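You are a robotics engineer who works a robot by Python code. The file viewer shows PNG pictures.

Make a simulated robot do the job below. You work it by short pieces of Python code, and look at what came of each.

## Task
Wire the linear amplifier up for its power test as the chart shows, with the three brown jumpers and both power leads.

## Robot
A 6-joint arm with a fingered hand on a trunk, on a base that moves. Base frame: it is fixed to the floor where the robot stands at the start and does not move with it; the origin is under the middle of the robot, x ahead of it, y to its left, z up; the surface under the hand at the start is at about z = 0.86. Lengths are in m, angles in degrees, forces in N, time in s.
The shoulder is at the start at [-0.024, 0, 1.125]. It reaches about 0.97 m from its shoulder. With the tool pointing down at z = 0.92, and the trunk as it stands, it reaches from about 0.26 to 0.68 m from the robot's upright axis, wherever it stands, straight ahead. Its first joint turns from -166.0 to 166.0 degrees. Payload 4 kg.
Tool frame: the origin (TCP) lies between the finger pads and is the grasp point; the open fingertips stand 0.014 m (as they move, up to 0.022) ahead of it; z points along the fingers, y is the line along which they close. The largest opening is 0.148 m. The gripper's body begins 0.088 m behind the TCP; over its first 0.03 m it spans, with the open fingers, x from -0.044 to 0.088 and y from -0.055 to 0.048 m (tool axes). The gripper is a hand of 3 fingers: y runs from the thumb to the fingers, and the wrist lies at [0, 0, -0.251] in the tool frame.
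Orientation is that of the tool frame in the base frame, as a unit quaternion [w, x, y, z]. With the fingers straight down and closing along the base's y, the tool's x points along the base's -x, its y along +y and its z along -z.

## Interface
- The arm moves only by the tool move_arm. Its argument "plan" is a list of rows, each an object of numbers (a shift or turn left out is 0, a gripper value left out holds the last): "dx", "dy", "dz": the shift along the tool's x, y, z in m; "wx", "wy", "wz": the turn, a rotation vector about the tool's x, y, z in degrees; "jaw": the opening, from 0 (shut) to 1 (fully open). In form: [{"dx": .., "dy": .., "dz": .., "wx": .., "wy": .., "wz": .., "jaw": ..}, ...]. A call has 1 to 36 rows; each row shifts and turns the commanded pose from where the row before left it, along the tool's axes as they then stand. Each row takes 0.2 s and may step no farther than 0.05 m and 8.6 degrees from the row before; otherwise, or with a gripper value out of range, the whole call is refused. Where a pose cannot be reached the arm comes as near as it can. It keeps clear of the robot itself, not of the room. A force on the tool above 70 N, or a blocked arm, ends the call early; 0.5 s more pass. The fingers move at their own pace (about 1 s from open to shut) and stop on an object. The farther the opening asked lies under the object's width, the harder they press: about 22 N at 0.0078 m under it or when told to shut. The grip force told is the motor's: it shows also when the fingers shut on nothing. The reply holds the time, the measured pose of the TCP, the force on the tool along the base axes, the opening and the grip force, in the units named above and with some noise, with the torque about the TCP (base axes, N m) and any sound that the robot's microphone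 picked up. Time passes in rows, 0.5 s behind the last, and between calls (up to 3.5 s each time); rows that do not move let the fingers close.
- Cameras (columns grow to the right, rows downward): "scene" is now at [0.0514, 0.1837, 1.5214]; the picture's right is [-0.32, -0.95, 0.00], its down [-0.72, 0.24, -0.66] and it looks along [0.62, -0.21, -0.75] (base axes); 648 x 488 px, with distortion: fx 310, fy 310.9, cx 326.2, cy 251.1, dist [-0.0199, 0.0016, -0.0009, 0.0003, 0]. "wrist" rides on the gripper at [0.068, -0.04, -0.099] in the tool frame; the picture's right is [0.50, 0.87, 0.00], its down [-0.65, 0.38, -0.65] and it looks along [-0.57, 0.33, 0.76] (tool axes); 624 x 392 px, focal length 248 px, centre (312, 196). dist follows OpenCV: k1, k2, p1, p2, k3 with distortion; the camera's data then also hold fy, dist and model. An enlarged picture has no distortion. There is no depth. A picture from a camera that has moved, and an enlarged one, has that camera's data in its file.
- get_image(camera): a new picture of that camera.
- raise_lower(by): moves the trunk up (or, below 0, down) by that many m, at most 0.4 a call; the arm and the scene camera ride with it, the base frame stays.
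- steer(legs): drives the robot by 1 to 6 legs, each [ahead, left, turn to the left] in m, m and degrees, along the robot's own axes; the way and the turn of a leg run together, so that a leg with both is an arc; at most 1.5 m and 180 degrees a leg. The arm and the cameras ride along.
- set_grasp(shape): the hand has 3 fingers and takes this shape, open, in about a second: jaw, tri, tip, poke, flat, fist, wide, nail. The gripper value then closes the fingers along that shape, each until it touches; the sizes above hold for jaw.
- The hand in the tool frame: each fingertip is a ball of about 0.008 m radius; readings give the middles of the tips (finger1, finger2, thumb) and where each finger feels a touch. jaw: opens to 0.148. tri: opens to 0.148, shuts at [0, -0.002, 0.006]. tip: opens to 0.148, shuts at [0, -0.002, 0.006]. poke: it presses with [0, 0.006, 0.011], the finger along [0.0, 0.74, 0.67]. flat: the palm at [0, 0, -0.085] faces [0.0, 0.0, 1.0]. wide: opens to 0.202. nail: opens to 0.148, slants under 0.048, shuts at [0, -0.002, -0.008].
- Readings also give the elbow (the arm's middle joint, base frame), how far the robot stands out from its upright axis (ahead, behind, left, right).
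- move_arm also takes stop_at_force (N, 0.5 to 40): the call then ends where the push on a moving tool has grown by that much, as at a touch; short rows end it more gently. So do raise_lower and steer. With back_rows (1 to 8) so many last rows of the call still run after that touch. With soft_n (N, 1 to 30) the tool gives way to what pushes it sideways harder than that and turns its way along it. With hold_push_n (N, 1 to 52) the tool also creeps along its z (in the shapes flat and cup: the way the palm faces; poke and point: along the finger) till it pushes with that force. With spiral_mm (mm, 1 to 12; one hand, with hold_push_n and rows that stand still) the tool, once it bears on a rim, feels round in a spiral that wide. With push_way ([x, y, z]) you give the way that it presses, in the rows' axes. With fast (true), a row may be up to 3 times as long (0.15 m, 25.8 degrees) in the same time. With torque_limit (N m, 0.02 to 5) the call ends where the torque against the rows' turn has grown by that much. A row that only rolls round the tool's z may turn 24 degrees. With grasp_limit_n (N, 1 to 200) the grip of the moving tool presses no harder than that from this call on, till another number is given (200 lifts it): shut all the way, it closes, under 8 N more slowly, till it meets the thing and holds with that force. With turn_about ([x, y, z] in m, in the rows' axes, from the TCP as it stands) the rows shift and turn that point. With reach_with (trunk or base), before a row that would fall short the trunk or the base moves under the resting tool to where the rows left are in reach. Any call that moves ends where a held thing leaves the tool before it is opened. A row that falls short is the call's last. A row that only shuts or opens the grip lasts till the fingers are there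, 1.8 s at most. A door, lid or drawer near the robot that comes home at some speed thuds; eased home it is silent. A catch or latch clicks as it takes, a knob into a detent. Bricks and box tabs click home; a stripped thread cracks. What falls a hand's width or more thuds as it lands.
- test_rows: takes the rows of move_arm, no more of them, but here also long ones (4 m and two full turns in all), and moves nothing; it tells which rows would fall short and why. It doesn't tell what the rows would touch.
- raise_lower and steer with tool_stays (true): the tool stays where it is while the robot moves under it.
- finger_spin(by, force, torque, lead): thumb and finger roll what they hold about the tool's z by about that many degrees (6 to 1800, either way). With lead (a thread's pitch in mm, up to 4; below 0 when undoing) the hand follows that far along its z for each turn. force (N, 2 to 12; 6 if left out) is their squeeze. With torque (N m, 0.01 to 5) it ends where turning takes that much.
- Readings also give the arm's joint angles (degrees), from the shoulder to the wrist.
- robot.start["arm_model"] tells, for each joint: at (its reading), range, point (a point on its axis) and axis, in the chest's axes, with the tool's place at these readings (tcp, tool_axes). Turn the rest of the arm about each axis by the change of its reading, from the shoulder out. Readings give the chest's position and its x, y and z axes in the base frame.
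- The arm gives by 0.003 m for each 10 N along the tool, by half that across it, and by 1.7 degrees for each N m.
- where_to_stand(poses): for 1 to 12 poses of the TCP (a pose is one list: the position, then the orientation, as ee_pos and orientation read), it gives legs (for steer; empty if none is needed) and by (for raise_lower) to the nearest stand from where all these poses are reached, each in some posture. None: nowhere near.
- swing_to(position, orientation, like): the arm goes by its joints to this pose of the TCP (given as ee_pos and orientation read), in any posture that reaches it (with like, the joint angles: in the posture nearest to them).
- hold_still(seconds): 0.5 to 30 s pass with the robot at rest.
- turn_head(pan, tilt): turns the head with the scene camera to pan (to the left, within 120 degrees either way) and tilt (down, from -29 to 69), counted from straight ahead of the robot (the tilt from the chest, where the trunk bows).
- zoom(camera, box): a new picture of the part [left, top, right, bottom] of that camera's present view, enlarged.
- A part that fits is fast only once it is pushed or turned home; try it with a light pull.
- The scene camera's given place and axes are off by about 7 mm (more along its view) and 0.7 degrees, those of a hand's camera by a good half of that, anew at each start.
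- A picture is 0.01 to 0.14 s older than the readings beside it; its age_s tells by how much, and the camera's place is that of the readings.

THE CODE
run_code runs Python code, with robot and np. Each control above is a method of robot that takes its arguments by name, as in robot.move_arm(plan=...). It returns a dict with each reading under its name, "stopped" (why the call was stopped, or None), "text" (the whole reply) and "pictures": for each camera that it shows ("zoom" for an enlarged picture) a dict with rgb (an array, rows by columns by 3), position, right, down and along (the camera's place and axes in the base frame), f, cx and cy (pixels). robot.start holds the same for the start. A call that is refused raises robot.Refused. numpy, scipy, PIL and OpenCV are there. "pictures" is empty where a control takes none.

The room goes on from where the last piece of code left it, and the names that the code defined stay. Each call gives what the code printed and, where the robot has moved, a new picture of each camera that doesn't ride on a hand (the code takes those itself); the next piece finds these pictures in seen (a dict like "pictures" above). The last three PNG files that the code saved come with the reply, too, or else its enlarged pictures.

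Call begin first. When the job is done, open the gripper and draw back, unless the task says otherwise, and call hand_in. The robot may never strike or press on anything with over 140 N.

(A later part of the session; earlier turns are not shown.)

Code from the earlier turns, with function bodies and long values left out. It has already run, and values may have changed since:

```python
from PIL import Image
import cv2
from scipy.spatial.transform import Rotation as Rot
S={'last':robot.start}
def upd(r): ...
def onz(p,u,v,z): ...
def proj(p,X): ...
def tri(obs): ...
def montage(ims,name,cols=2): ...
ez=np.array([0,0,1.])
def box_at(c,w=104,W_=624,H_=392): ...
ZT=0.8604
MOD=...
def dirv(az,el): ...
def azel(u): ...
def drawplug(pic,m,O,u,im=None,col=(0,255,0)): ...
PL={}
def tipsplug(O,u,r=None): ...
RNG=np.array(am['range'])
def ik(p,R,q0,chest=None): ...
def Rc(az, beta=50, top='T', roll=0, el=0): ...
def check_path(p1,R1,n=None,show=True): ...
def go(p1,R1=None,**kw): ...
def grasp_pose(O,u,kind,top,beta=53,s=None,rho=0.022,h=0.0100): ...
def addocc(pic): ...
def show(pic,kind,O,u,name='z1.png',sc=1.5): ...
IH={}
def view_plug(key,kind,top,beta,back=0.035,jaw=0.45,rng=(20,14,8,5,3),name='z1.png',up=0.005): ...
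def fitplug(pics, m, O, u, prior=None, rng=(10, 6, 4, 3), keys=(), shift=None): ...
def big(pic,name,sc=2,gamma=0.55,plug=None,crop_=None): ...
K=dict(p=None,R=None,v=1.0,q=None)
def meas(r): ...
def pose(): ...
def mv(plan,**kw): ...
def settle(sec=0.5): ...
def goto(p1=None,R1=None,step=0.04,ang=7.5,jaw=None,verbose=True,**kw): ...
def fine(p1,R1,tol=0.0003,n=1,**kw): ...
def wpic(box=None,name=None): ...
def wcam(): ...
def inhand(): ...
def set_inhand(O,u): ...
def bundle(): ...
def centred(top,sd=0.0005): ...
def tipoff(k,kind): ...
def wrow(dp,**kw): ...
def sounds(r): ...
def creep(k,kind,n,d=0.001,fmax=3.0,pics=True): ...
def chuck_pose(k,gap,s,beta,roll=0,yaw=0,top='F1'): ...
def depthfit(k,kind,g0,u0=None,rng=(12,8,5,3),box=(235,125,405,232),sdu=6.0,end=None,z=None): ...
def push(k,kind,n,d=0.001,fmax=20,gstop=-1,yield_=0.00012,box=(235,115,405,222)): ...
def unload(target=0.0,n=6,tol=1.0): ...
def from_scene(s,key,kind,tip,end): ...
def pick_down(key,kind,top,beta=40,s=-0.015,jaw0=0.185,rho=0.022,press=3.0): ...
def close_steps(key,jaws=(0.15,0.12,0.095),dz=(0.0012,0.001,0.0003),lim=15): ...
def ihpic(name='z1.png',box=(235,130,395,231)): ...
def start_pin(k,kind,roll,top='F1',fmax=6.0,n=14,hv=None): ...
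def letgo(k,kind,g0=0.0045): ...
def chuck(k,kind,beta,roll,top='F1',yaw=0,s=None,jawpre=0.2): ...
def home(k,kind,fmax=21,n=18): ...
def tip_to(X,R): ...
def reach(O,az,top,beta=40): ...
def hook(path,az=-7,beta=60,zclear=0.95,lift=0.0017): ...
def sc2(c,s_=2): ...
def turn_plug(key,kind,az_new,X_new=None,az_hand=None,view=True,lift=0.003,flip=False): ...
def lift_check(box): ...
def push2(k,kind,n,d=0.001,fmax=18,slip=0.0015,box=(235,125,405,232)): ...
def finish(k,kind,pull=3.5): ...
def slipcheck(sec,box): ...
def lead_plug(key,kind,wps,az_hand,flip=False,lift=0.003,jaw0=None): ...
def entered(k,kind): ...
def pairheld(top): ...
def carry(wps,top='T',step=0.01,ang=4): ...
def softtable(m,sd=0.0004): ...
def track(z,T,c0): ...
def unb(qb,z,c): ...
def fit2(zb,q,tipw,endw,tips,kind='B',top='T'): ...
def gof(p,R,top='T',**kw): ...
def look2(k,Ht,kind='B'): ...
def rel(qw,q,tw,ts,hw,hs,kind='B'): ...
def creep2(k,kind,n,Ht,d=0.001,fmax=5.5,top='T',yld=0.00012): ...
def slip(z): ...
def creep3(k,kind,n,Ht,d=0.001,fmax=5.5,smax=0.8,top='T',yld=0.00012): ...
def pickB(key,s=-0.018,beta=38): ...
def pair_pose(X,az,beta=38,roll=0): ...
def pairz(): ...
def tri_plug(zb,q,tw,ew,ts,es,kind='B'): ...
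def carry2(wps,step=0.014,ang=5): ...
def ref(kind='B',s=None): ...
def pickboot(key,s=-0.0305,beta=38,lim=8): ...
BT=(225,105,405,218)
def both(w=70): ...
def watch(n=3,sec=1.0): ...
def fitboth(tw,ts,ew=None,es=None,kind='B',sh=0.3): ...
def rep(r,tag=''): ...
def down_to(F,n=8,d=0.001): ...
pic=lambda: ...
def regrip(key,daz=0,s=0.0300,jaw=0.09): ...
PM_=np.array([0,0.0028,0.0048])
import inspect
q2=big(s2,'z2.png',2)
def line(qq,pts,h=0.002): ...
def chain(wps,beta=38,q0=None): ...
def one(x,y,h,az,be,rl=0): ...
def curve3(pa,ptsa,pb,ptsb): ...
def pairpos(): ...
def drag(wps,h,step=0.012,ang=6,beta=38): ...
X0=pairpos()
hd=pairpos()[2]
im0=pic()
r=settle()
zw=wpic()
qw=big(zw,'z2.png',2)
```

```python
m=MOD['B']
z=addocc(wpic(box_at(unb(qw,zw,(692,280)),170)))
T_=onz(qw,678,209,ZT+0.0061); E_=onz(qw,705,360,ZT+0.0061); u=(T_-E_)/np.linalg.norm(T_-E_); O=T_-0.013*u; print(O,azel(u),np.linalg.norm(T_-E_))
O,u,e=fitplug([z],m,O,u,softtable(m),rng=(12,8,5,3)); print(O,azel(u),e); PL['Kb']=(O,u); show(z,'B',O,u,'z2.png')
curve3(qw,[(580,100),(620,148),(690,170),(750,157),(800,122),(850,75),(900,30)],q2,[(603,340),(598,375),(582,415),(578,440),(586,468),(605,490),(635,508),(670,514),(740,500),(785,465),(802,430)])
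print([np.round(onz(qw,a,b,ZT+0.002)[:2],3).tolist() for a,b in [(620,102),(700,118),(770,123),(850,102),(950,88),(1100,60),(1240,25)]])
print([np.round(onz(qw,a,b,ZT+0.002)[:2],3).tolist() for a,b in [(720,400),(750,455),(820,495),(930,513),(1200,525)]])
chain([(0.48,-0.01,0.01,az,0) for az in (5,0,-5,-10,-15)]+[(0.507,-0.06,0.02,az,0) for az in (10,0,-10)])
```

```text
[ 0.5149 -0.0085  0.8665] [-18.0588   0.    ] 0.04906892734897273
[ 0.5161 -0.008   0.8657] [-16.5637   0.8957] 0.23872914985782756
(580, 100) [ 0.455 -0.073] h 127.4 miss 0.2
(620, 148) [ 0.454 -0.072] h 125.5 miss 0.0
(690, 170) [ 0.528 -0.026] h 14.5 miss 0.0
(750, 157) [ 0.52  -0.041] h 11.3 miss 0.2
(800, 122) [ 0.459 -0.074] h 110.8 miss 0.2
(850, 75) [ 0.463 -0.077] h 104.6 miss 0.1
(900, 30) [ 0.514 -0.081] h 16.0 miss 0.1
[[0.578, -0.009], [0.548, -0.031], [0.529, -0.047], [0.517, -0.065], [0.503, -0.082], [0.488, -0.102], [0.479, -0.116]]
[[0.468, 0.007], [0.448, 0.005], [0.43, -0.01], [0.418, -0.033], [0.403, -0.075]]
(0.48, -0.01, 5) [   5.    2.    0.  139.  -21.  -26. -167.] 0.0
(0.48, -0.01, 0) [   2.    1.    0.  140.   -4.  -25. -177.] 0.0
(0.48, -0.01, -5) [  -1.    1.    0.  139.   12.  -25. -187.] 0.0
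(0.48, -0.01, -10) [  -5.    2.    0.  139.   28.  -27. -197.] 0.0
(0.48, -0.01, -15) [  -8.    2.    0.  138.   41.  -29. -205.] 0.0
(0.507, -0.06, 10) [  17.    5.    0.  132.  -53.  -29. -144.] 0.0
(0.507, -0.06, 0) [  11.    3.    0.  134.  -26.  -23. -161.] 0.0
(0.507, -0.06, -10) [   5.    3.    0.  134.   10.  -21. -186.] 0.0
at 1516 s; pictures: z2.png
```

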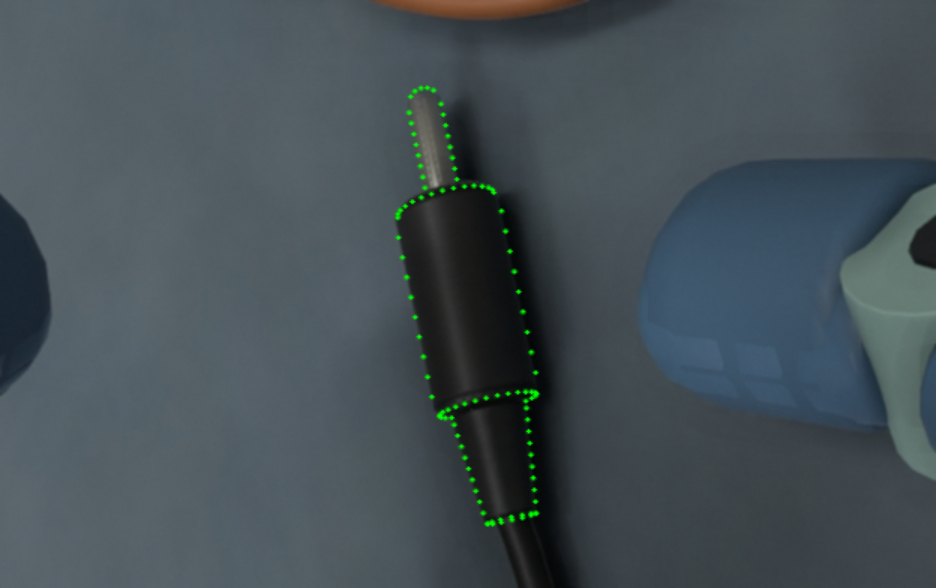

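```python
zz=wpic(list(BT)); O,u=inhand()
print(BT,IH)
q0=dict(zz,rgb=im0)
im=drawplug(q0,MOD['B'],O,u); im=cv2.resize(im,None,fx=2,fy=2,interpolation=cv2.INTER_CUBIC); Image.fromarray(im).save('z1.png')
print([np.round(proj(zz,O+d*u),0).tolist() for d in (0.014,0,-0.024,-0.0375)])
print(MOD['B'])
```

```text
(225, 105, 405, 218) {'O': array([-0.0003, -0.0139,  0.03  ]), 'u': array([-0.0021, -0.6276,  0.7786])}
[[218.0, 64.0], [261.0, 118.0], [342.0, 221.0], [394.0, 285.0]]
{'pin': 0.014, 'pr': 0.0019, 'L': 0.024, 'R': 0.0061, 'bl': 0.0135, 'b0': 0.0044, 'b1': 0.0029}
at 1516 s; pictures: z1.png
```

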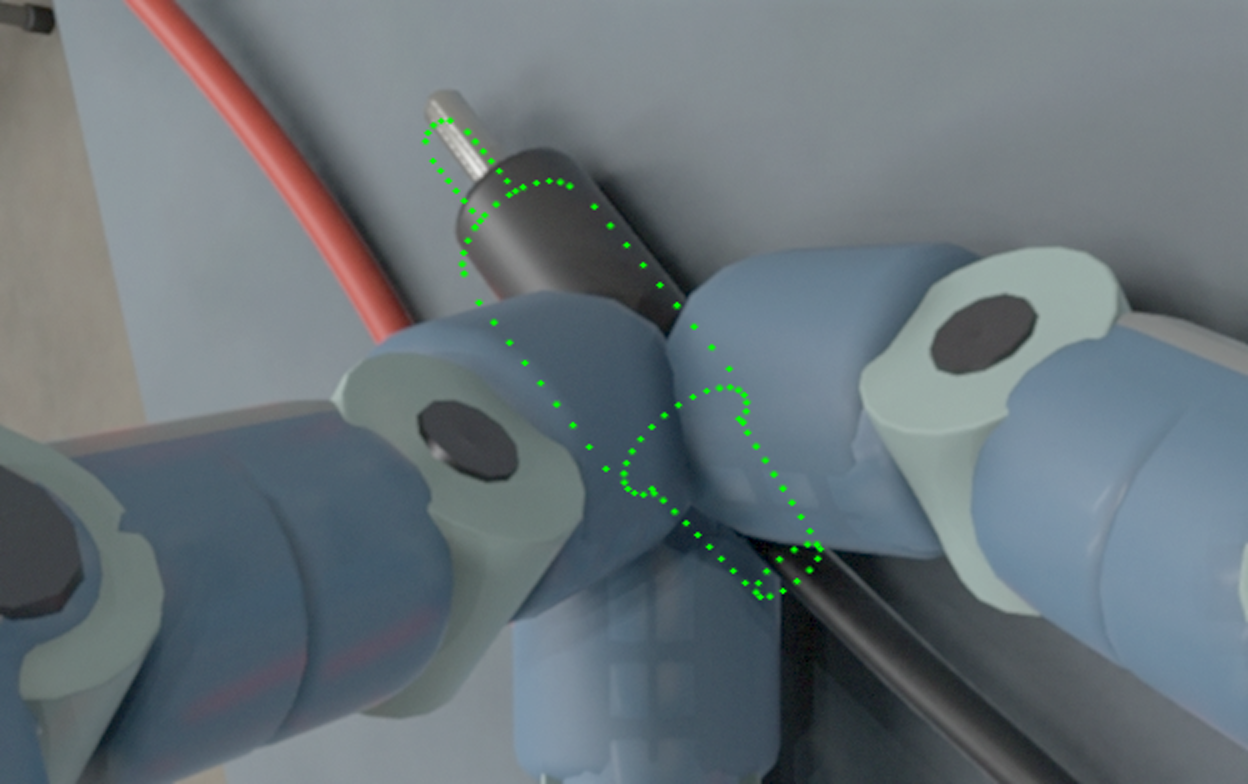

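```python
qp=np.array([-8,2,0,138,-138,29,-25.])
def chain2(wps,q0):
    q=q0
    for x,y,h,az,be,rl in wps:
        p,R=pair_pose([x,y,ZT+h],az,be,rl); q,e=ik(p,R,q); print((x,y,h,az,be,rl),np.round(q),round(e,2))
chain2([(0.46,0.01,0.13,-17,38,0),(0.487,0.0,0.01,-17,38,0),(0.51,-0.038,0.02,-17,38,0),(0.51,-0.038,0.02,-22,38,0),(0.50,0.02,0.03,-15,30,0),(0.56,0.03,0.05,-12,22,-5),(0.62,0.013,0.045,-7.2,20,0),(0.62,0.013,0.045,-7.2,20,-8),(0.67,0.007,0.042,-7.2,20,0),(0.67,0.007,0.042,-7.2,20,-8),(0.67,0.007,0.042,-7.2,15,-8),(0.67,0.007,0.042,-7.2,28,-5),(0.67,0.007,0.042,-7.2,35,0)],qp)
print(RNG)
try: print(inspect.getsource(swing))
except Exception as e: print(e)
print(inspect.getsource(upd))
```

```text
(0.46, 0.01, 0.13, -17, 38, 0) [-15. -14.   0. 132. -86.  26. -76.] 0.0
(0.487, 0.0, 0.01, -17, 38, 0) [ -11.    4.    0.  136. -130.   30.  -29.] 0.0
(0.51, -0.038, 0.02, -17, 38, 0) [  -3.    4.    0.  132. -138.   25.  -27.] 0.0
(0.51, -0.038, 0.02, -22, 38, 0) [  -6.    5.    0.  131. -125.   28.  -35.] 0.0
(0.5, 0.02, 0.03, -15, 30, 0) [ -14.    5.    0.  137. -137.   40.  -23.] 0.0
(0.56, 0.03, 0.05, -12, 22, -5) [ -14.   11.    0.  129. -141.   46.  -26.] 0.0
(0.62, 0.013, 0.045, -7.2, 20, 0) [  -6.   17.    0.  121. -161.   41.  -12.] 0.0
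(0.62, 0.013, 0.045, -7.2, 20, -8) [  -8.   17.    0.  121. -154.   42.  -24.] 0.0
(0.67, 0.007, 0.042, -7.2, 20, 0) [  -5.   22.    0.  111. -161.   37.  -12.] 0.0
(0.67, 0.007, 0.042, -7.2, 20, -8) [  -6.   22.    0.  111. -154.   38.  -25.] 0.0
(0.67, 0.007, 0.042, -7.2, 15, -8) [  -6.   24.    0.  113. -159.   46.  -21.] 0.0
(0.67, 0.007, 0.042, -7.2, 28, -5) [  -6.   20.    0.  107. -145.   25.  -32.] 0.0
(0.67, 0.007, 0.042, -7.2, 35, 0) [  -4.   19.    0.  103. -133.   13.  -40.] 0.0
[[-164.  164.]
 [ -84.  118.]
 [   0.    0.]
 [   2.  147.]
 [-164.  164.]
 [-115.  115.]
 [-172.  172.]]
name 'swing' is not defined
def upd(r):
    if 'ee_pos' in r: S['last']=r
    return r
at 1516 s; pictures: none, as the robot has not moved
```

```python
def swing(p,R,like):
    qx=Rot.from_matrix(R).as_quat(); r=upd(robot.swing_to(position=[float(x) for x in p],orientation=[float(qx[3]),float(qx[0]),float(qx[1]),float(qx[2])],like=[float(x) for x in like]))
    K['p'],K['R']=meas(r); K['v']=1.0; r=settle(); print(r['joint angles'],r['stopped'],np.round(pose()[0]-p,4)); return r
p,R=pair_pose([0.48,-0.005,ZT+0.14],20,36); r=go(p,R,step=0.03); print(r['joint angles'])
p,R=pair_pose([0.47,0.01,ZT+0.14],-17,36); qq,e=ik(p,R,np.array([-15,-14,0,132,-86,26,-76.])); print(qq,e)
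swing(p,R,qq)
O,u=PL['Kb']; pg,Rg=grasp_pose(O,u,'B','T',38); print(check_path(pg-Rg[:,2]*0.035+[0,0,0.008],Rg))
z=view_plug('Kb','B','T',38,up=0.008,jaw=0.4,rng=(16,12,8,5,3),name='z2.png'); zw=wpic(); qw2=big(zw,'z1.png',2)
```

```text
[15.1, -12.0, 0.0, 128.8, -94.0, -29.3, -105.2]
[-14.8054 -14.023    0.     131.2503 -89.3007  26.967  -73.6016] 6.909494546940689e-08
[-14.7, -14.1, 0.0, 131.3, -89.6, 26.6, -73.4] None [0.0001 0.0007 0.0003]
path ok min [ -14.  -11.  133. -120.   26.  -62.    0.] max [ -12.   -3.  136. -100.   27.  -41.    0.] end [ -12.   -3.  136. -120.   27.  -41.    0.]
True
Kb [ 0.5165 -0.0075  0.8654] [-16.1861   0.4747] 0.35 [-12.2, -2.7, 0.0, 136.4, -119.7, 27.9, -40.8]
at 1522 s; pictures: scene, z2.png, z1.png
```

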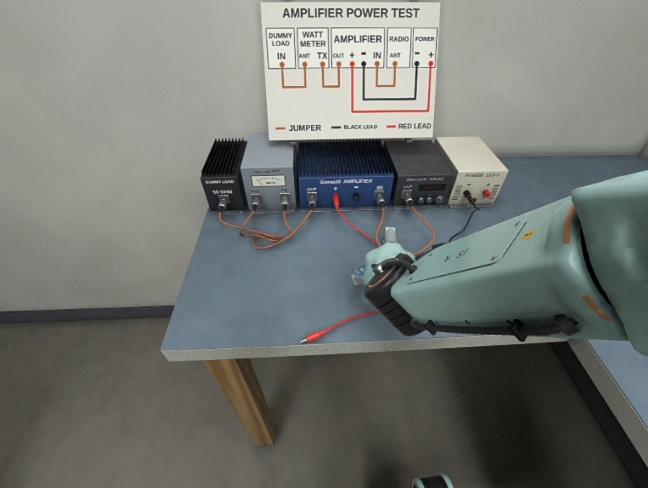

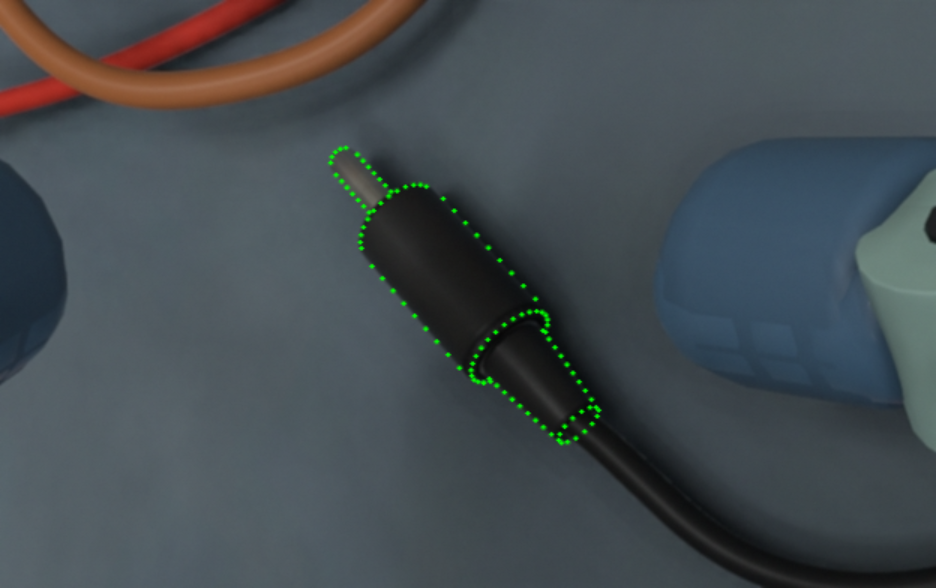

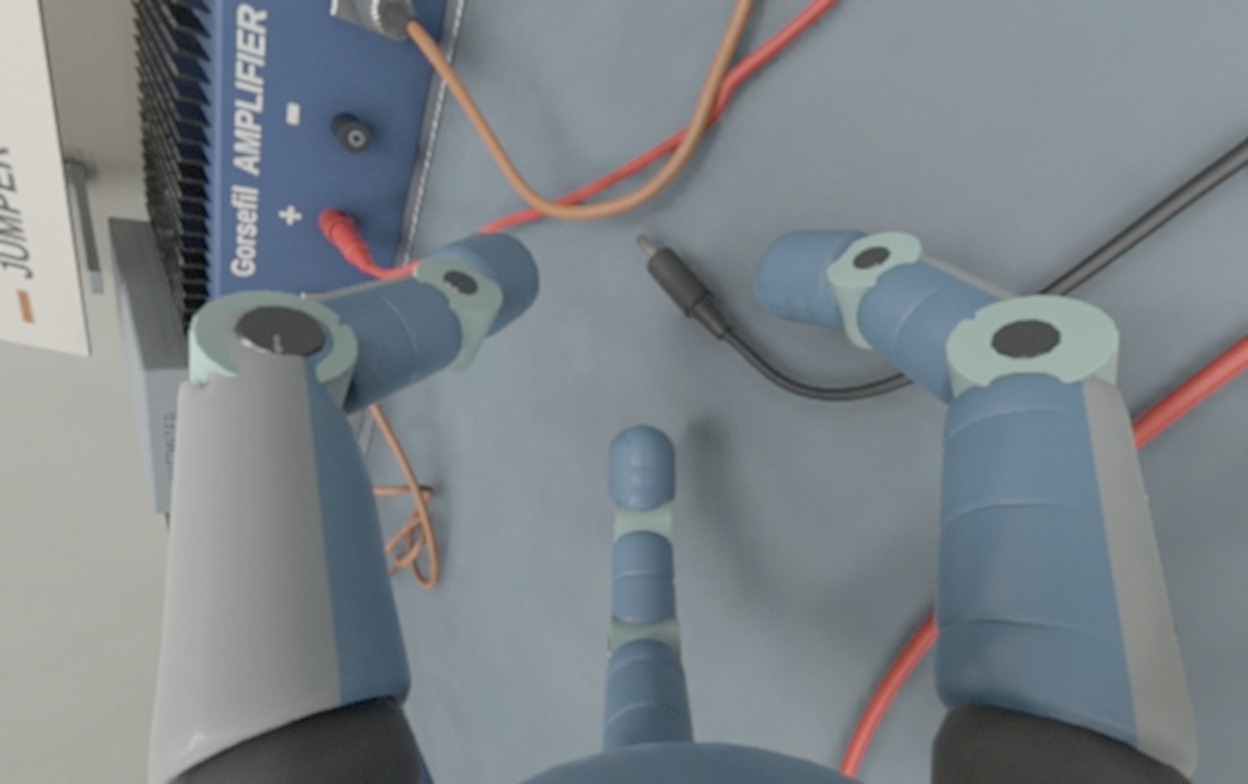

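```python
def curve3(pa,ptsa,pb,ptsb,hmax=0.05):
    P=np.array(ptsb,float); t=np.linspace(0,len(P)-1,250); D=np.stack([np.interp(t,np.arange(len(P)),P[:,i]) for i in (0,1)],1); out=[]
    for u,v in ptsa:
        c=[x for x in (tri([(pa,u,v),(pb,a,b)]) for a,b in D) if -0.005<x[0][2]-ZT<hmax]
        if not c: print((u,v),'none'); continue
        best=min(c,key=lambda x:sum(x[1])); print((u,v),np.round(best[0][:2],4),'h',round((best[0][2]-ZT)*1000,1),'miss',round(sum(best[1])*1000,1)); out.append(best[0])
    return out
A_=[(520,185),(560,211),(600,210),(645,192),(680,155),(705,105),(725,55),(745,5)]
curve3(qw2,A_,q2,[(603,340),(598,375),(582,415),(578,440),(586,468),(605,490),(635,508),(670,514),(705,511),(740,500),(785,465),(802,430)]); print()
curve3(qw2,A_,qw,[(565,50),(580,100),(597,127),(620,148),(655,165),(690,170),(720,167),(750,157),(800,122),(850,75),(900,30),(928,0)])
print([np.round(onz(qw2,a,b,ZT+0.002)[:2],4).tolist() for a,b in [(520,218),(590,190),(660,148),(715,110),(735,78),(780,42),(825,3)]])
```

```text
(520, 185) [ 0.5722 -0.0123] h 30.0 miss 0.3
(560, 211) [ 0.5528 -0.0099] h 24.4 miss 0.2
(600, 210) [ 0.5387 -0.0157] h 18.8 miss 0.2
(645, 192) [ 0.524 -0.027] h 16.1 miss 0.1
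(680, 155) [ 0.5174 -0.0409] h 13.5 miss 0.1
(705, 105) [ 0.5299 -0.0581] h -4.7 miss 0.1
(725, 55) [ 0.5265 -0.0725] h -1.9 miss 0.7
(745, 5) [ 0.4839 -0.0695] h 49.8 miss 0.6

(520, 185) [ 0.5767 -0.0115] h 26.7 miss 0.2
(560, 211) [ 0.5571 -0.009 ] h 20.8 miss 0.0
(600, 210) [ 0.5416 -0.0152] h 16.3 miss 0.1
(645, 192) [ 0.5292 -0.0265] h 10.3 miss 0.0
(680, 155) [ 0.5203 -0.041 ] h 10.1 miss 0.1
(705, 105) [ 0.5181 -0.0563] h 9.5 miss 0.1
(725, 55) [ 0.5189 -0.0702] h 7.9 miss 0.2
(745, 5) [ 0.5205 -0.0838] h 5.1 miss 0.0
[[0.6068, 0.0076], [0.5657, -0.0177], [0.5369, -0.0409], [0.5198, -0.0567], [0.5168, -0.0663], [0.5062, -0.0774], [0.4973, -0.0876]]
at 1522 s; pictures: none, as the robot has not moved
```

```python
O,u=PL['Kb']; uh=np.array([u[0],u[1],0]); uh/=np.linalg.norm(uh)
AN=np.array([0.5183,-0.053,ZT+0.012])
pickboot('Kb',s=-0.0312,lim=8)
X0=pairpos(); Xt=AN-0.0105*uh
def quick(pts,step=0.011):
    # pair through the points, few calls, riding out false stops
    for i in range(5):
        rows=[]; X=pairpos(); idx=[]
        for j,(P,st) in enumerate(pts):
            n=max(1,int(np.ceil(np.linalg.norm(P-X)/st))); rows+=[wrow((P-X)/n)]*n; idx+=[j]*n; X=P
        r=mv(rows)
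        if not r['stopped']: return r
        print(r['stopped'][:70]); rep(r)
        if 'left the tool' not in r['stopped'] or not pairheld('T'): return r
        k=int(r['stopped'].split('row ')[1].split(':')[0]); pts=pts[idx[min(k-1,len(idx)-1)]:]
    return r
hz=ZT+0.0085
r=quick([(np.array([X0[0]-0.003,X0[1],hz+0.019]),0.005),(np.array([Xt[0]-0.008,Xt[1]+0.012,hz+0.021]),0.012),(np.array([Xt[0],Xt[1],hz+0.020]),0.008),(np.array([Xt[0],Xt[1],hz+0.013]),0.0035)])
rep(r,'placed'); print(pairpos()); z=wpic([195,70,435,221]); big(z,'z1.png',2)
```

```text
w 0.0211 g 0.0 ['mean force: [0.55, 0.23, 3.57]', 'touch: [[0.0192, 0.016, 0.0109], [-0.0192, 0.0159, 0.0109], -]']
[[-31.7, -15.9, 3.2], [-31.3, 16.2, 3.3], [-14.6, 1.0, 25.1]]
w 0.0157 g 0.0 ['mean force: [0.54, 0.07, 3.78]', 'touch: [[0.0169, 0.0143, 0.0106], [-0.0162, 0.0137, 0.0117], -]']
[[-30.3, -13.0, 5.5], [-30.0, 14.1, 3.5], [-15.3, 0.7, 22.1]]
w 0.0132 g 0.2 ['mean force: [-0.47, 0.29, 3.47]', 'touch: [[0.0139, 0.0132, 0.0116], [-0.0139, 0.0132, 0.0115], -]']
[[-30.0, -10.9, 3.6], [-31.0, 11.9, 3.6], [-17.2, 0.3, 18.3]]
w 0.009 g 0.1 ['mean force: [0.18, 0.44, 3.51]', 'touch: [[0.0119, 0.0112, 0.0104], [-0.0113, 0.0108, 0.01], -]']
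[[-30.2, -10.3, 4.0], [-29.4, 10.0, 3.2], [-18.1, 0.1, 17.0]]
w 0.0081 g 8.5 ['mean force: [-0.16, 0.41, 0.3]', 'touch: [[0.0027, 0.0025, 0.0051], [-0.0027, 0.002, 0.005], -]']
[[-30.1, -7.5, 4.6], [-29.1, 8.5, 4.3], [-24.1, 0.7, 12.4]]
w 0.0075 g 8.2 ['mean force: [0.11, 0.33, 1.45]', 'touch: [[0.0033, 0.0026, 0.006], [-0.0025, 0.0014, 0.0061], -]']
[[-30.0, -8.8, 3.3], [-29.0, 8.2, 2.6], [-23.2, -0.3, 11.0]]
7.8 0.0073 [[0.0088, 0.0016, 0.0041], [-0.0076, 0.0017, 0.0042], [-0.0001, -0.0078, 0.0047]] [[0.0042, 0.002, 0.0064], [-0.0044, 0.0015, 0.0064], None]
stopped in row 10: the held thing left the tool; the commanded pose is
 30.3 g 8.3 w 0.0073 F None [[7.6, 1.9, 4.7], [-8.6, 1.8, 4.6], [0.1, -7.6, 3.8]] [[3.1, 1.3, 6.3], [-3.1, 2.6, 5.4], None] stopped in row 10: the held thing left the tool; the commanded pose is now the measured one
placed 22.3 g 8.0 w 0.0073 F None [[7.6, 1.9, 4.7], [-8.6, 1.8, 4.6], [0.1, -7.6, 3.8]] [[2.6, 2.2, 6.3], [-3.0, 1.8, 5.9], None] 
[ 0.5082 -0.0501  0.8819]
at 1545 s; pictures: scene, z1.png
```

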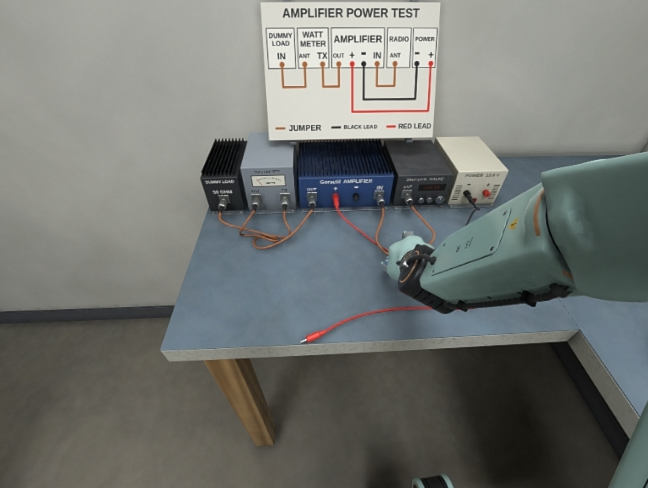

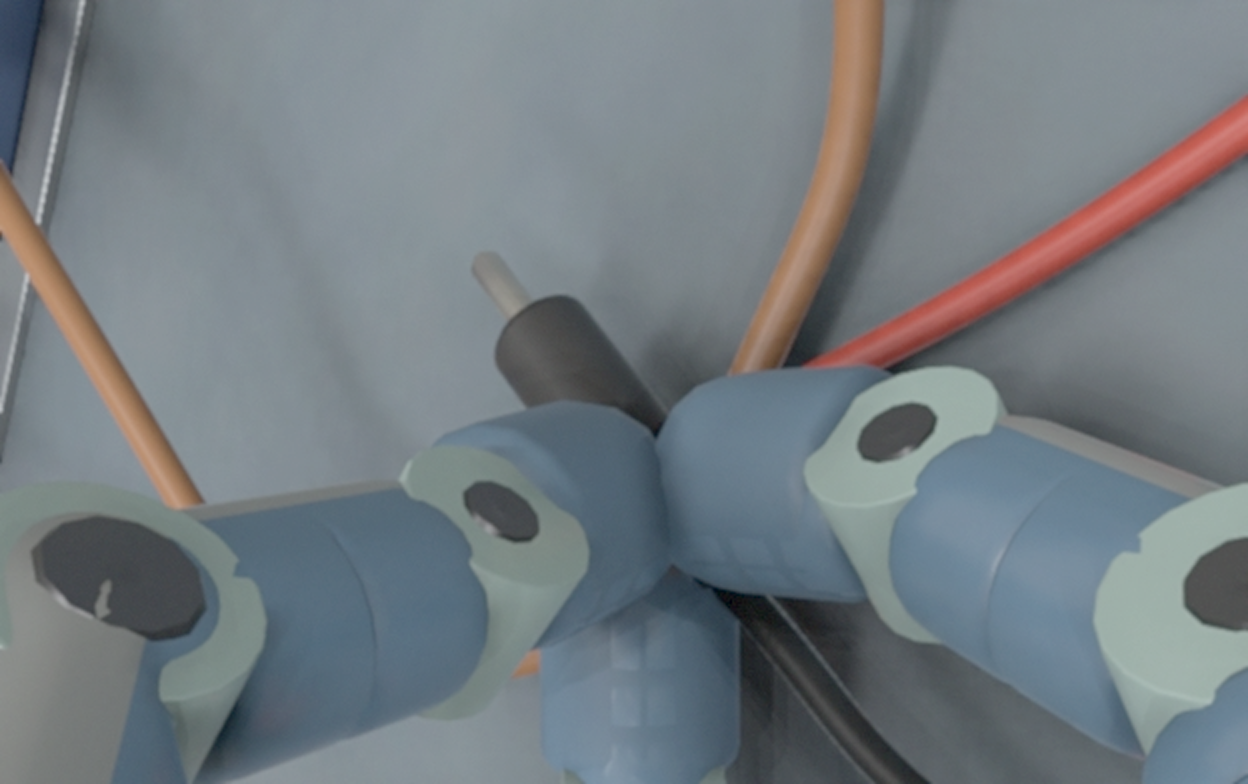

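```python
ims=[pic()]
down_to(0.5,n=4); ims.append(pic())
r=mv([wrow([0,0,0.0008],jaw=0.07),{},{}],grasp_limit_n=15); r=settle(); rep(r,'loose'); ims.append(pic())
montage(ims,'m1.png'); z=wpic([195,70,435,221]); zq=big(z,'z1.png',2)
```

```text
21.3 g 7.9 w 0.0073 F [0.0, -0.08, -0.02] [[7.6, 1.9, 4.7], [-8.6, 1.8, 4.6], [0.1, -7.6, 3.8]] [[2.3, 2.0, 5.9], [-3.2, 1.9, 5.9], None] 
 20.3 g 8.5 w 0.0073 F [-0.12, -0.23, 0.12] [[7.6, 1.9, 4.7], [-8.6, 1.8, 4.6], [0.1, -7.6, 3.8]] [[3.3, 1.5, 6.5], [-4.0, 1.8, 6.1], None] 
 19.3 g 7.5 w 0.0073 F [0.26, 0.26, 0.24] [[7.6, 1.9, 4.7], [-8.6, 1.8, 4.6], [0.1, -7.6, 3.8]] [[2.4, 1.9, 6.1], [-3.2, 1.5, 6.7], None] 
 18.3 g 7.7 w 0.0073 F [-0.01, -0.31, -0.04] [[7.6, 1.9, 4.7], [-8.6, 1.8, 4.6], [0.1, -7.6, 3.8]] [[3.1, 1.7, 6.0], [-3.2, 2.0, 6.2], None] 
loose 14.7 g 0.0 w 0.0099 F [-0.31, 0.29, 0.1] [[11.1, 5.8, 6.4], [-12.0, 6.7, 6.1], [-0.1, -12.8, 5.8]] []
at 1554 s; pictures: scene, m1.png, z1.png
```

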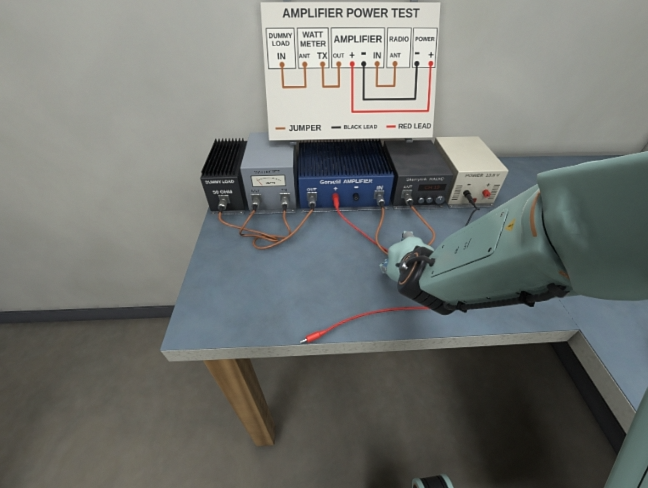

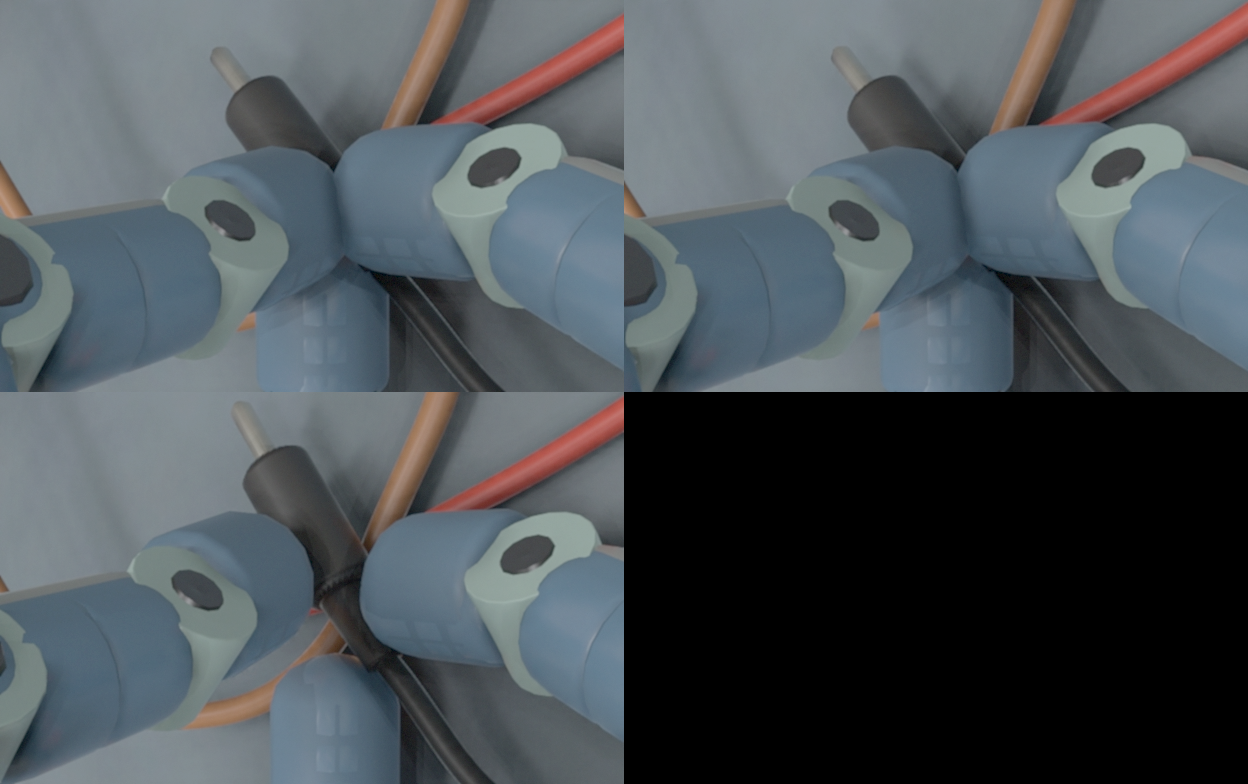

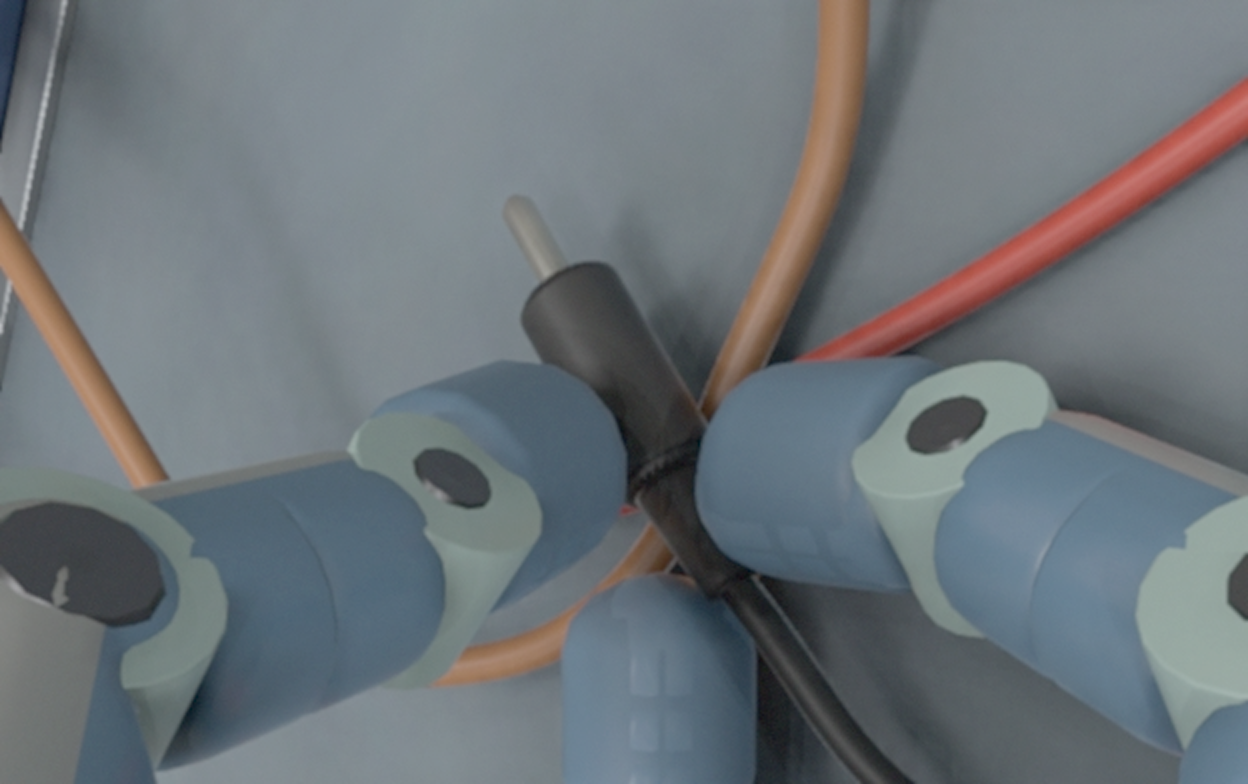

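```python
zA=addocc(wpic(list(BT))); qA=big(zA,'z1.png',2); pA,RA_=pose()
r=mv([wrow([0,0,0.004],jaw=0.16),wrow([0,0,0.008],jaw=0.25),wrow([0,0,0.012],jaw=0.35),{}])
r=go(pose()[0]+[0.0,-0.045,0.01],Rc(10,42,'T') if False else pose()[1],step=0.012); r=settle()
zB=addocc(wpic(box_at(proj(wcam(),AN+0.005*uh),170))); qB=big(zB,'z2.png',2)
```

```text
at 1557 s; pictures: scene, z1.png, z2.png
```

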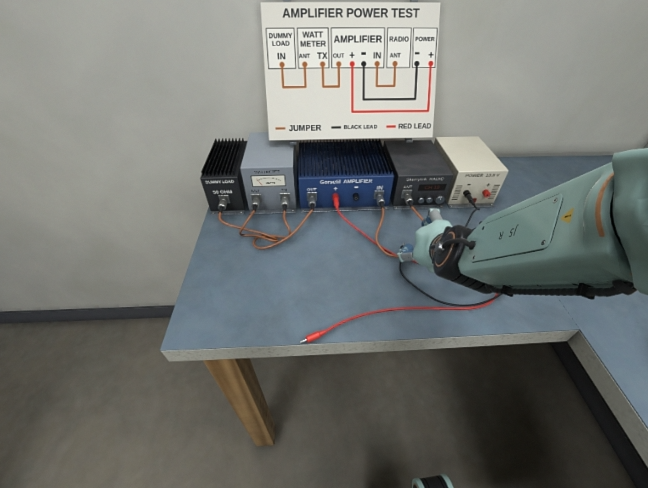

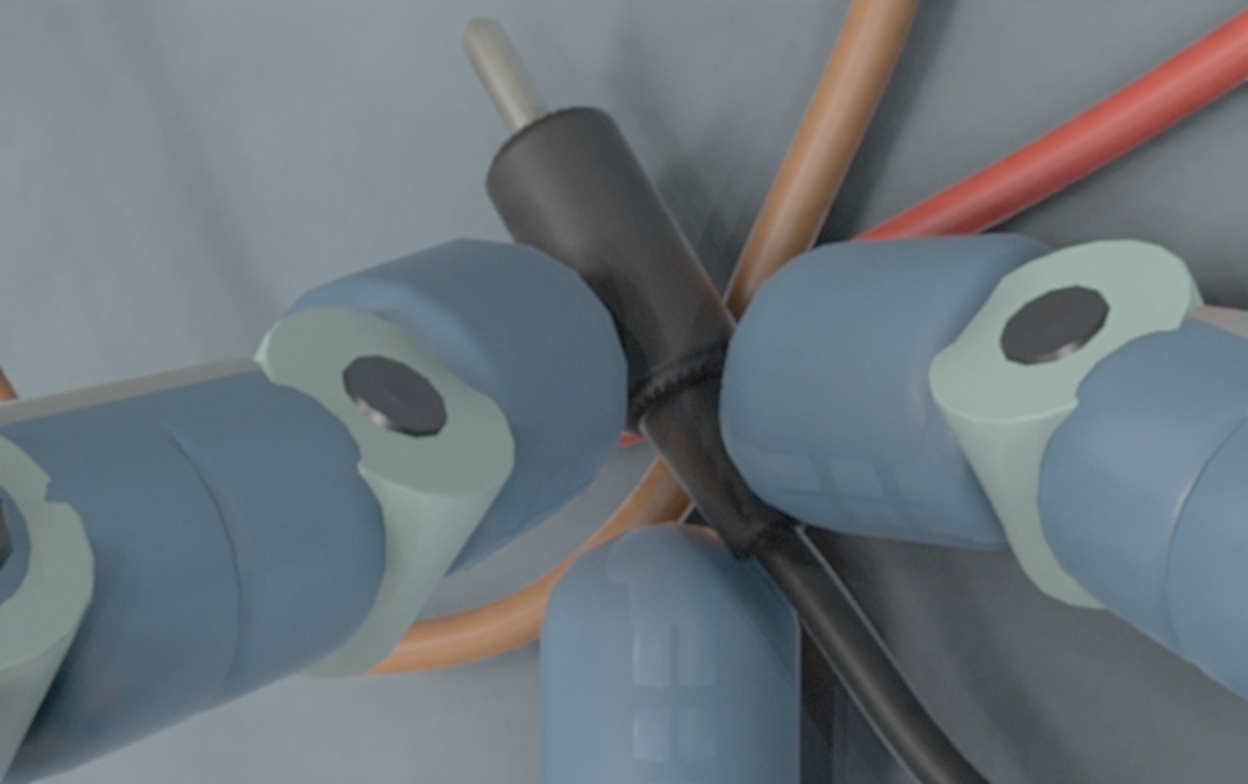

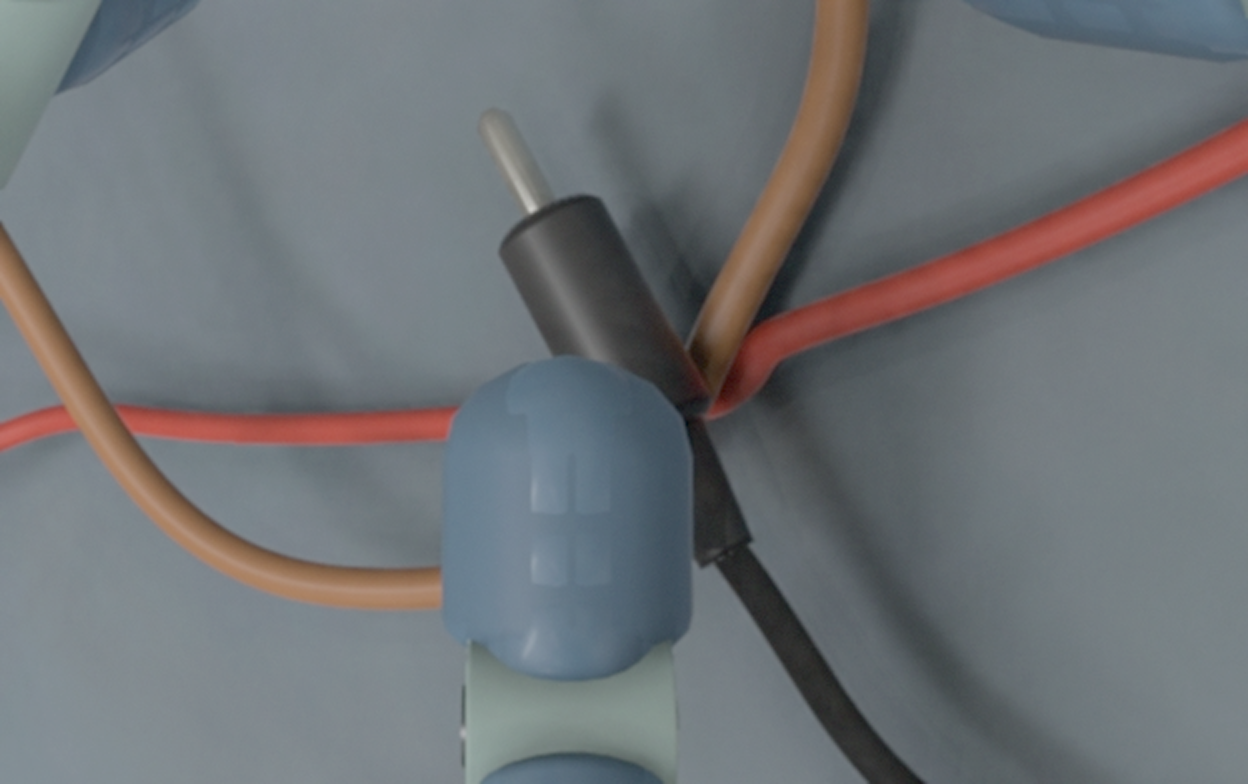

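```python
O,u=tri_plug(qA,qB,(484,38),(767,538),(495,125),(724,552)); PL['Kb']=(O,u)
l=np.cross(ez,u); l/=np.linalg.norm(l)
pts=curve3(qA,[(870,40),(815,165),(765,265),(670,485),(600,560),(500,625),(400,650)],qB,[(843,0),(835,100),(795,190),(745,280),(712,360),(640,480),(540,565),(440,588),(330,585),(230,555),(150,490)])
print([np.round([(P-O)@u*1000,(P-O)@l*1000],1).tolist() for P in pts])
print('pair then',(pA+RA_@np.array([0,0.0062,0.0062])-O)@np.array([u,l,np.cross(u,l)]).T*1000)
```

```text
L 48.8 miss [0.2 0.2 0.1 0.1] O [ 0.5384 -0.0656  0.8754] azel [-28.2   3.3] axis height at s=0,10,18,24,37: [np.float64(15.0), np.float64(14.5), np.float64(14.0), np.float64(13.7), np.float64(12.9)]
[[-13.1, -70.6, 26.5], [-24.9, -12.2, 27.4], [14.0, -35.9, 64.0]]
(870, 40) [ 0.5187 -0.0828] h 6.8 miss 0.1
(815, 165) [ 0.5197 -0.0728] h 6.0 miss 0.1
(765, 265) [ 0.5165 -0.0657] h 11.7 miss 0.0
(670, 485) [ 0.5216 -0.0436] h 5.7 miss 0.2
(600, 560) [ 0.525  -0.0341] h 6.6 miss 0.1
(500, 625) [ 0.5306 -0.0242] h 9.9 miss 0.1
(400, 650) [ 0.5389 -0.0164] h 12.7 miss 0.0
[[-9.7, -24.5], [-13.6, -15.2], [-19.5, -10.4], [-25.8, 11.5], [-27.2, 21.4], [-26.8, 32.8], [-23.0, 43.6]]
pair then [-34.5547  -0.9172   1.7598]
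at 1557 s; pictures: none, as the robot has not moved
```

```python
O,u=PL['Kb']; uh=np.array([u[0],u[1],0]); uh/=np.linalg.norm(uh)
R1=Rc(-25,42,'T'); jaw=0.10; PMo=np.array([0,0.004+0.037*jaw,0.006])
C=O-0.0335*uh; C[2]=ZT+0.0145
r=go(C+[0,0,0.03]-0.006*uh-R1@PMo,R1,step=0.012,jaw=0.16); r=fine(C+[0,0,0.012]-0.003*uh-R1@PMo,R1,step=0.006,jaw=jaw); ims=[pic()]
r=goto(C-R1@PMo,R1,step=0.003,verbose=False); r=settle(); rep(r); print(tipsplug(O,u).tolist()); ims.append(pic())
for i in range(2):
    r=mv([wrow(np.array([0,0,-0.002])+0.0003*uh),{},{}]); rep(r); print(tipsplug(O,u).tolist()); ims.append(pic())
montage(ims,'m1.png')
```

```text
14.7 g 0.0 w 0.016 F [0.18, 0.07, -0.09] [[13.4, 8.7, 5.5], [-12.3, 7.5, 5.0], [0.1, -15.1, 5.9]] [] 
[[-33.8, -13.5, 1.0], [-34.7, 12.2, 2.3], [-17.3, 0.7, 17.5]]
 12.7 g 0.0 w 0.016 F [0.25, -0.01, 0.16] [[13.4, 8.7, 5.5], [-12.3, 7.5, 5.0], [0.1, -15.1, 5.9]] [] 
[[-33.6, -13.5, -1.0], [-34.5, 12.2, 0.3], [-17.2, 0.7, 15.5]]
 10.6 g 0.0 w 0.016 F [0.31, -0.05, 0.64] [[13.4, 8.7, 5.5], [-13.0, 7.0, 6.0], [0.3, -16.2, 5.3]] [] 
[[-33.4, -13.5, -3.0], [-33.3, 13.0, -2.1], [-16.6, 0.6, 14.7]]
at 1564 s; pictures: scene, m1.png
```

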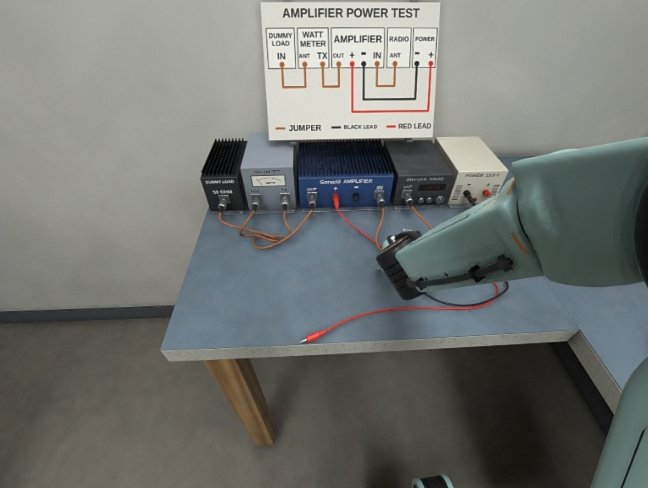

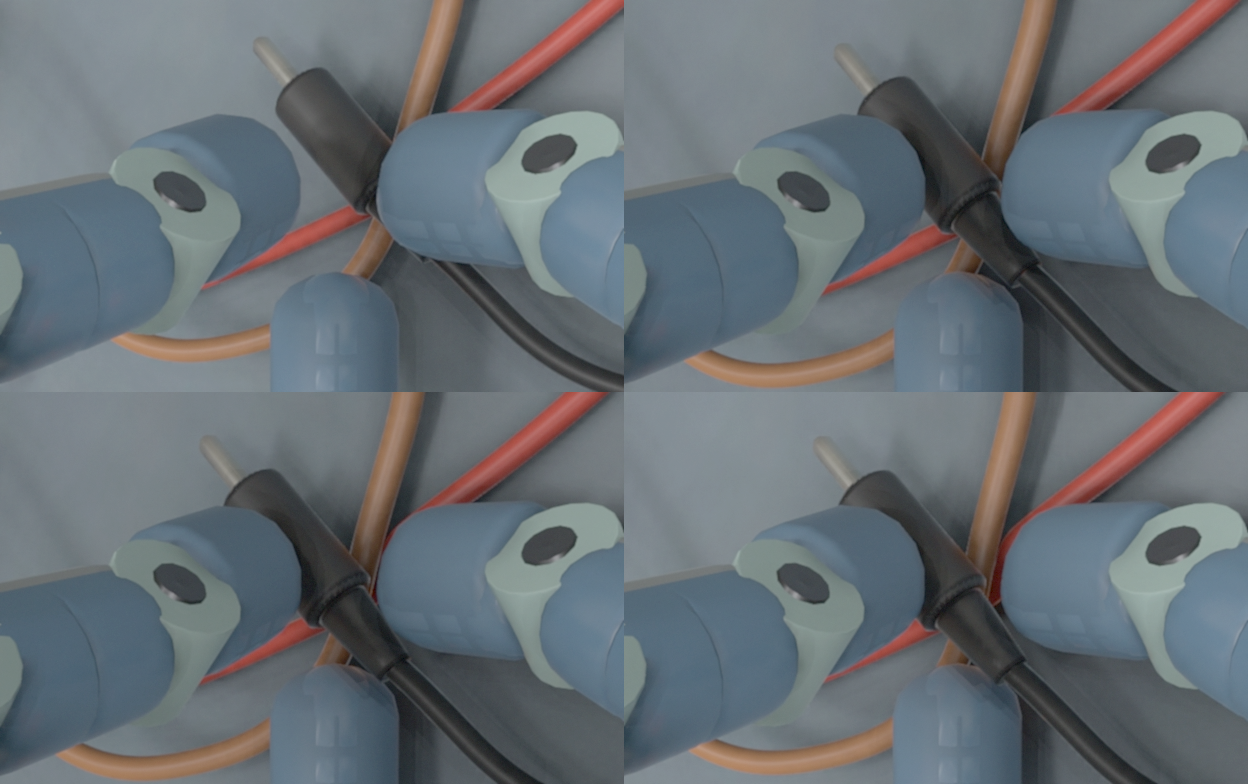

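```python
ims=[]
r=mv([wrow(0.0005*uh,jaw=0.07),{},{}],grasp_limit_n=15); r=settle(); rep(r); print(tipsplug(O,u).tolist()); ims.append(pic())
r=mv([wrow(0.0003*uh,jaw=0.045),{},{}],grasp_limit_n=8); r=settle(); rep(r); print(tipsplug(O,u).tolist()); ims.append(pic())
montage(ims,'m1.png')
```

```text
14.5 g 5.2 w 0.0123 F [-0.45, 0.33, 1.51] [[9.5, 4.1, 4.1], [-10.1, 4.2, 3.9], [-0.4, -9.8, 4.7]] [[3.5, 4.5, 5.0], [-3.7, 4.5, 4.6], [-0.7, -4.9, 7.0]] 
[[-30.8, -9.5, 1.2], [-32.1, 10.1, 1.3], [-21.1, 1.0, 10.6]]
 14.7 g 7.7 w 0.0116 F [-0.76, 0.2, 1.78] [[9.1, 3.2, 4.5], [-10.1, 4.2, 3.9], [0.1, -9.5, 3.6]] [[2.9, 4.3, 5.0], [-4.1, 4.1, 5.4], [0.3, -4.9, 7.4]] 
[[-29.6, -9.0, 1.6], [-31.8, 10.1, 1.3], [-21.8, 0.4, 11.1]]
at 1567 s; pictures: scene, m1.png
```

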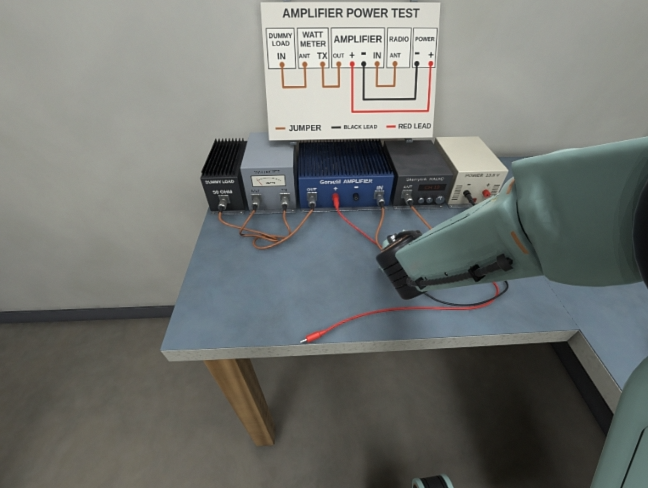

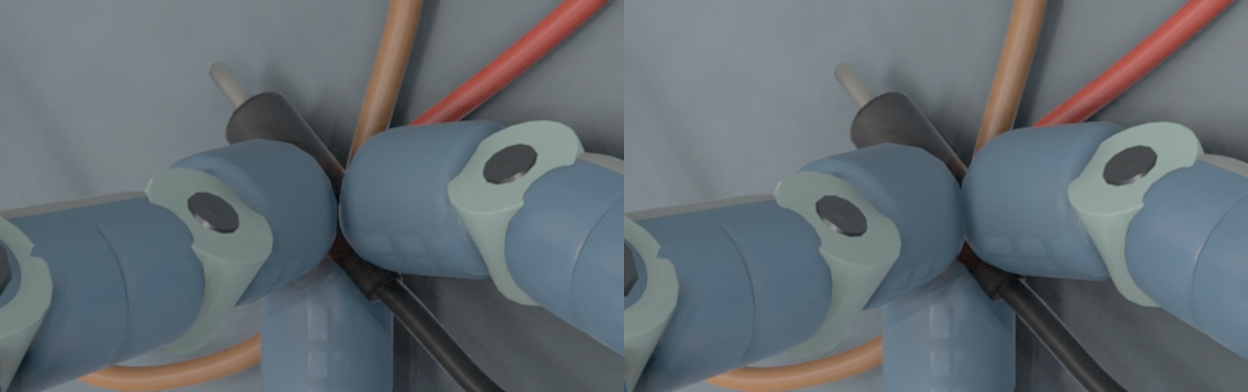

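```python
un=dirv(-26,-14); set_inhand(O-0.0215*u+0.0215*un+[0,0,-0.001],un)
r=gof(pose()[0]+[0,0,0.010],pose()[1],step=0.003); r=settle(); rep(r,'lifted')
watch(3,1.0)
z=addocc(wpic(list(BT))); S['z']=z; S['zb']=big(z,'z1.png',2,plug=('B',)+inhand())
```

```text
lifted 25.0 g 7.8 w 0.0094 F [0.0, 0.17, -0.33] [[9.1, 3.2, 4.5], [-8.9, 3.0, 4.4], [-0.6, -5.7, 2.2]] [[2.7, 4.1, 6.4], [-4.9, 3.2, 4.9], [0.2, -4.3, 8.8]] 
(array([ 0, -1]), 0.9957510232925415) 7.4 0.0086 [[0.0091, 0.0032, 0.0045], [-0.0089, 0.003, 0.0044], [-0.0006, -0.005, 0.002]] [True, True, True]
(array([ 1, -2]), 0.9941184520721436) 1.4 0.0057 [[0.0093, 0.0032, 0.0048], [-0.0102, 0.0026, 0.0051], [0.0009, -0.0073, 0.0037]] [True, True, True]
(array([24, -2]), 0.9366159439086914) 0.0 0.0074 [[0.0108, 0.0061, 0.0057], [-0.01, 0.0054, 0.0061], [-0.0003, -0.0116, 0.0064]] [True, True, False]
at 1572 s; pictures: scene, z1.png
```

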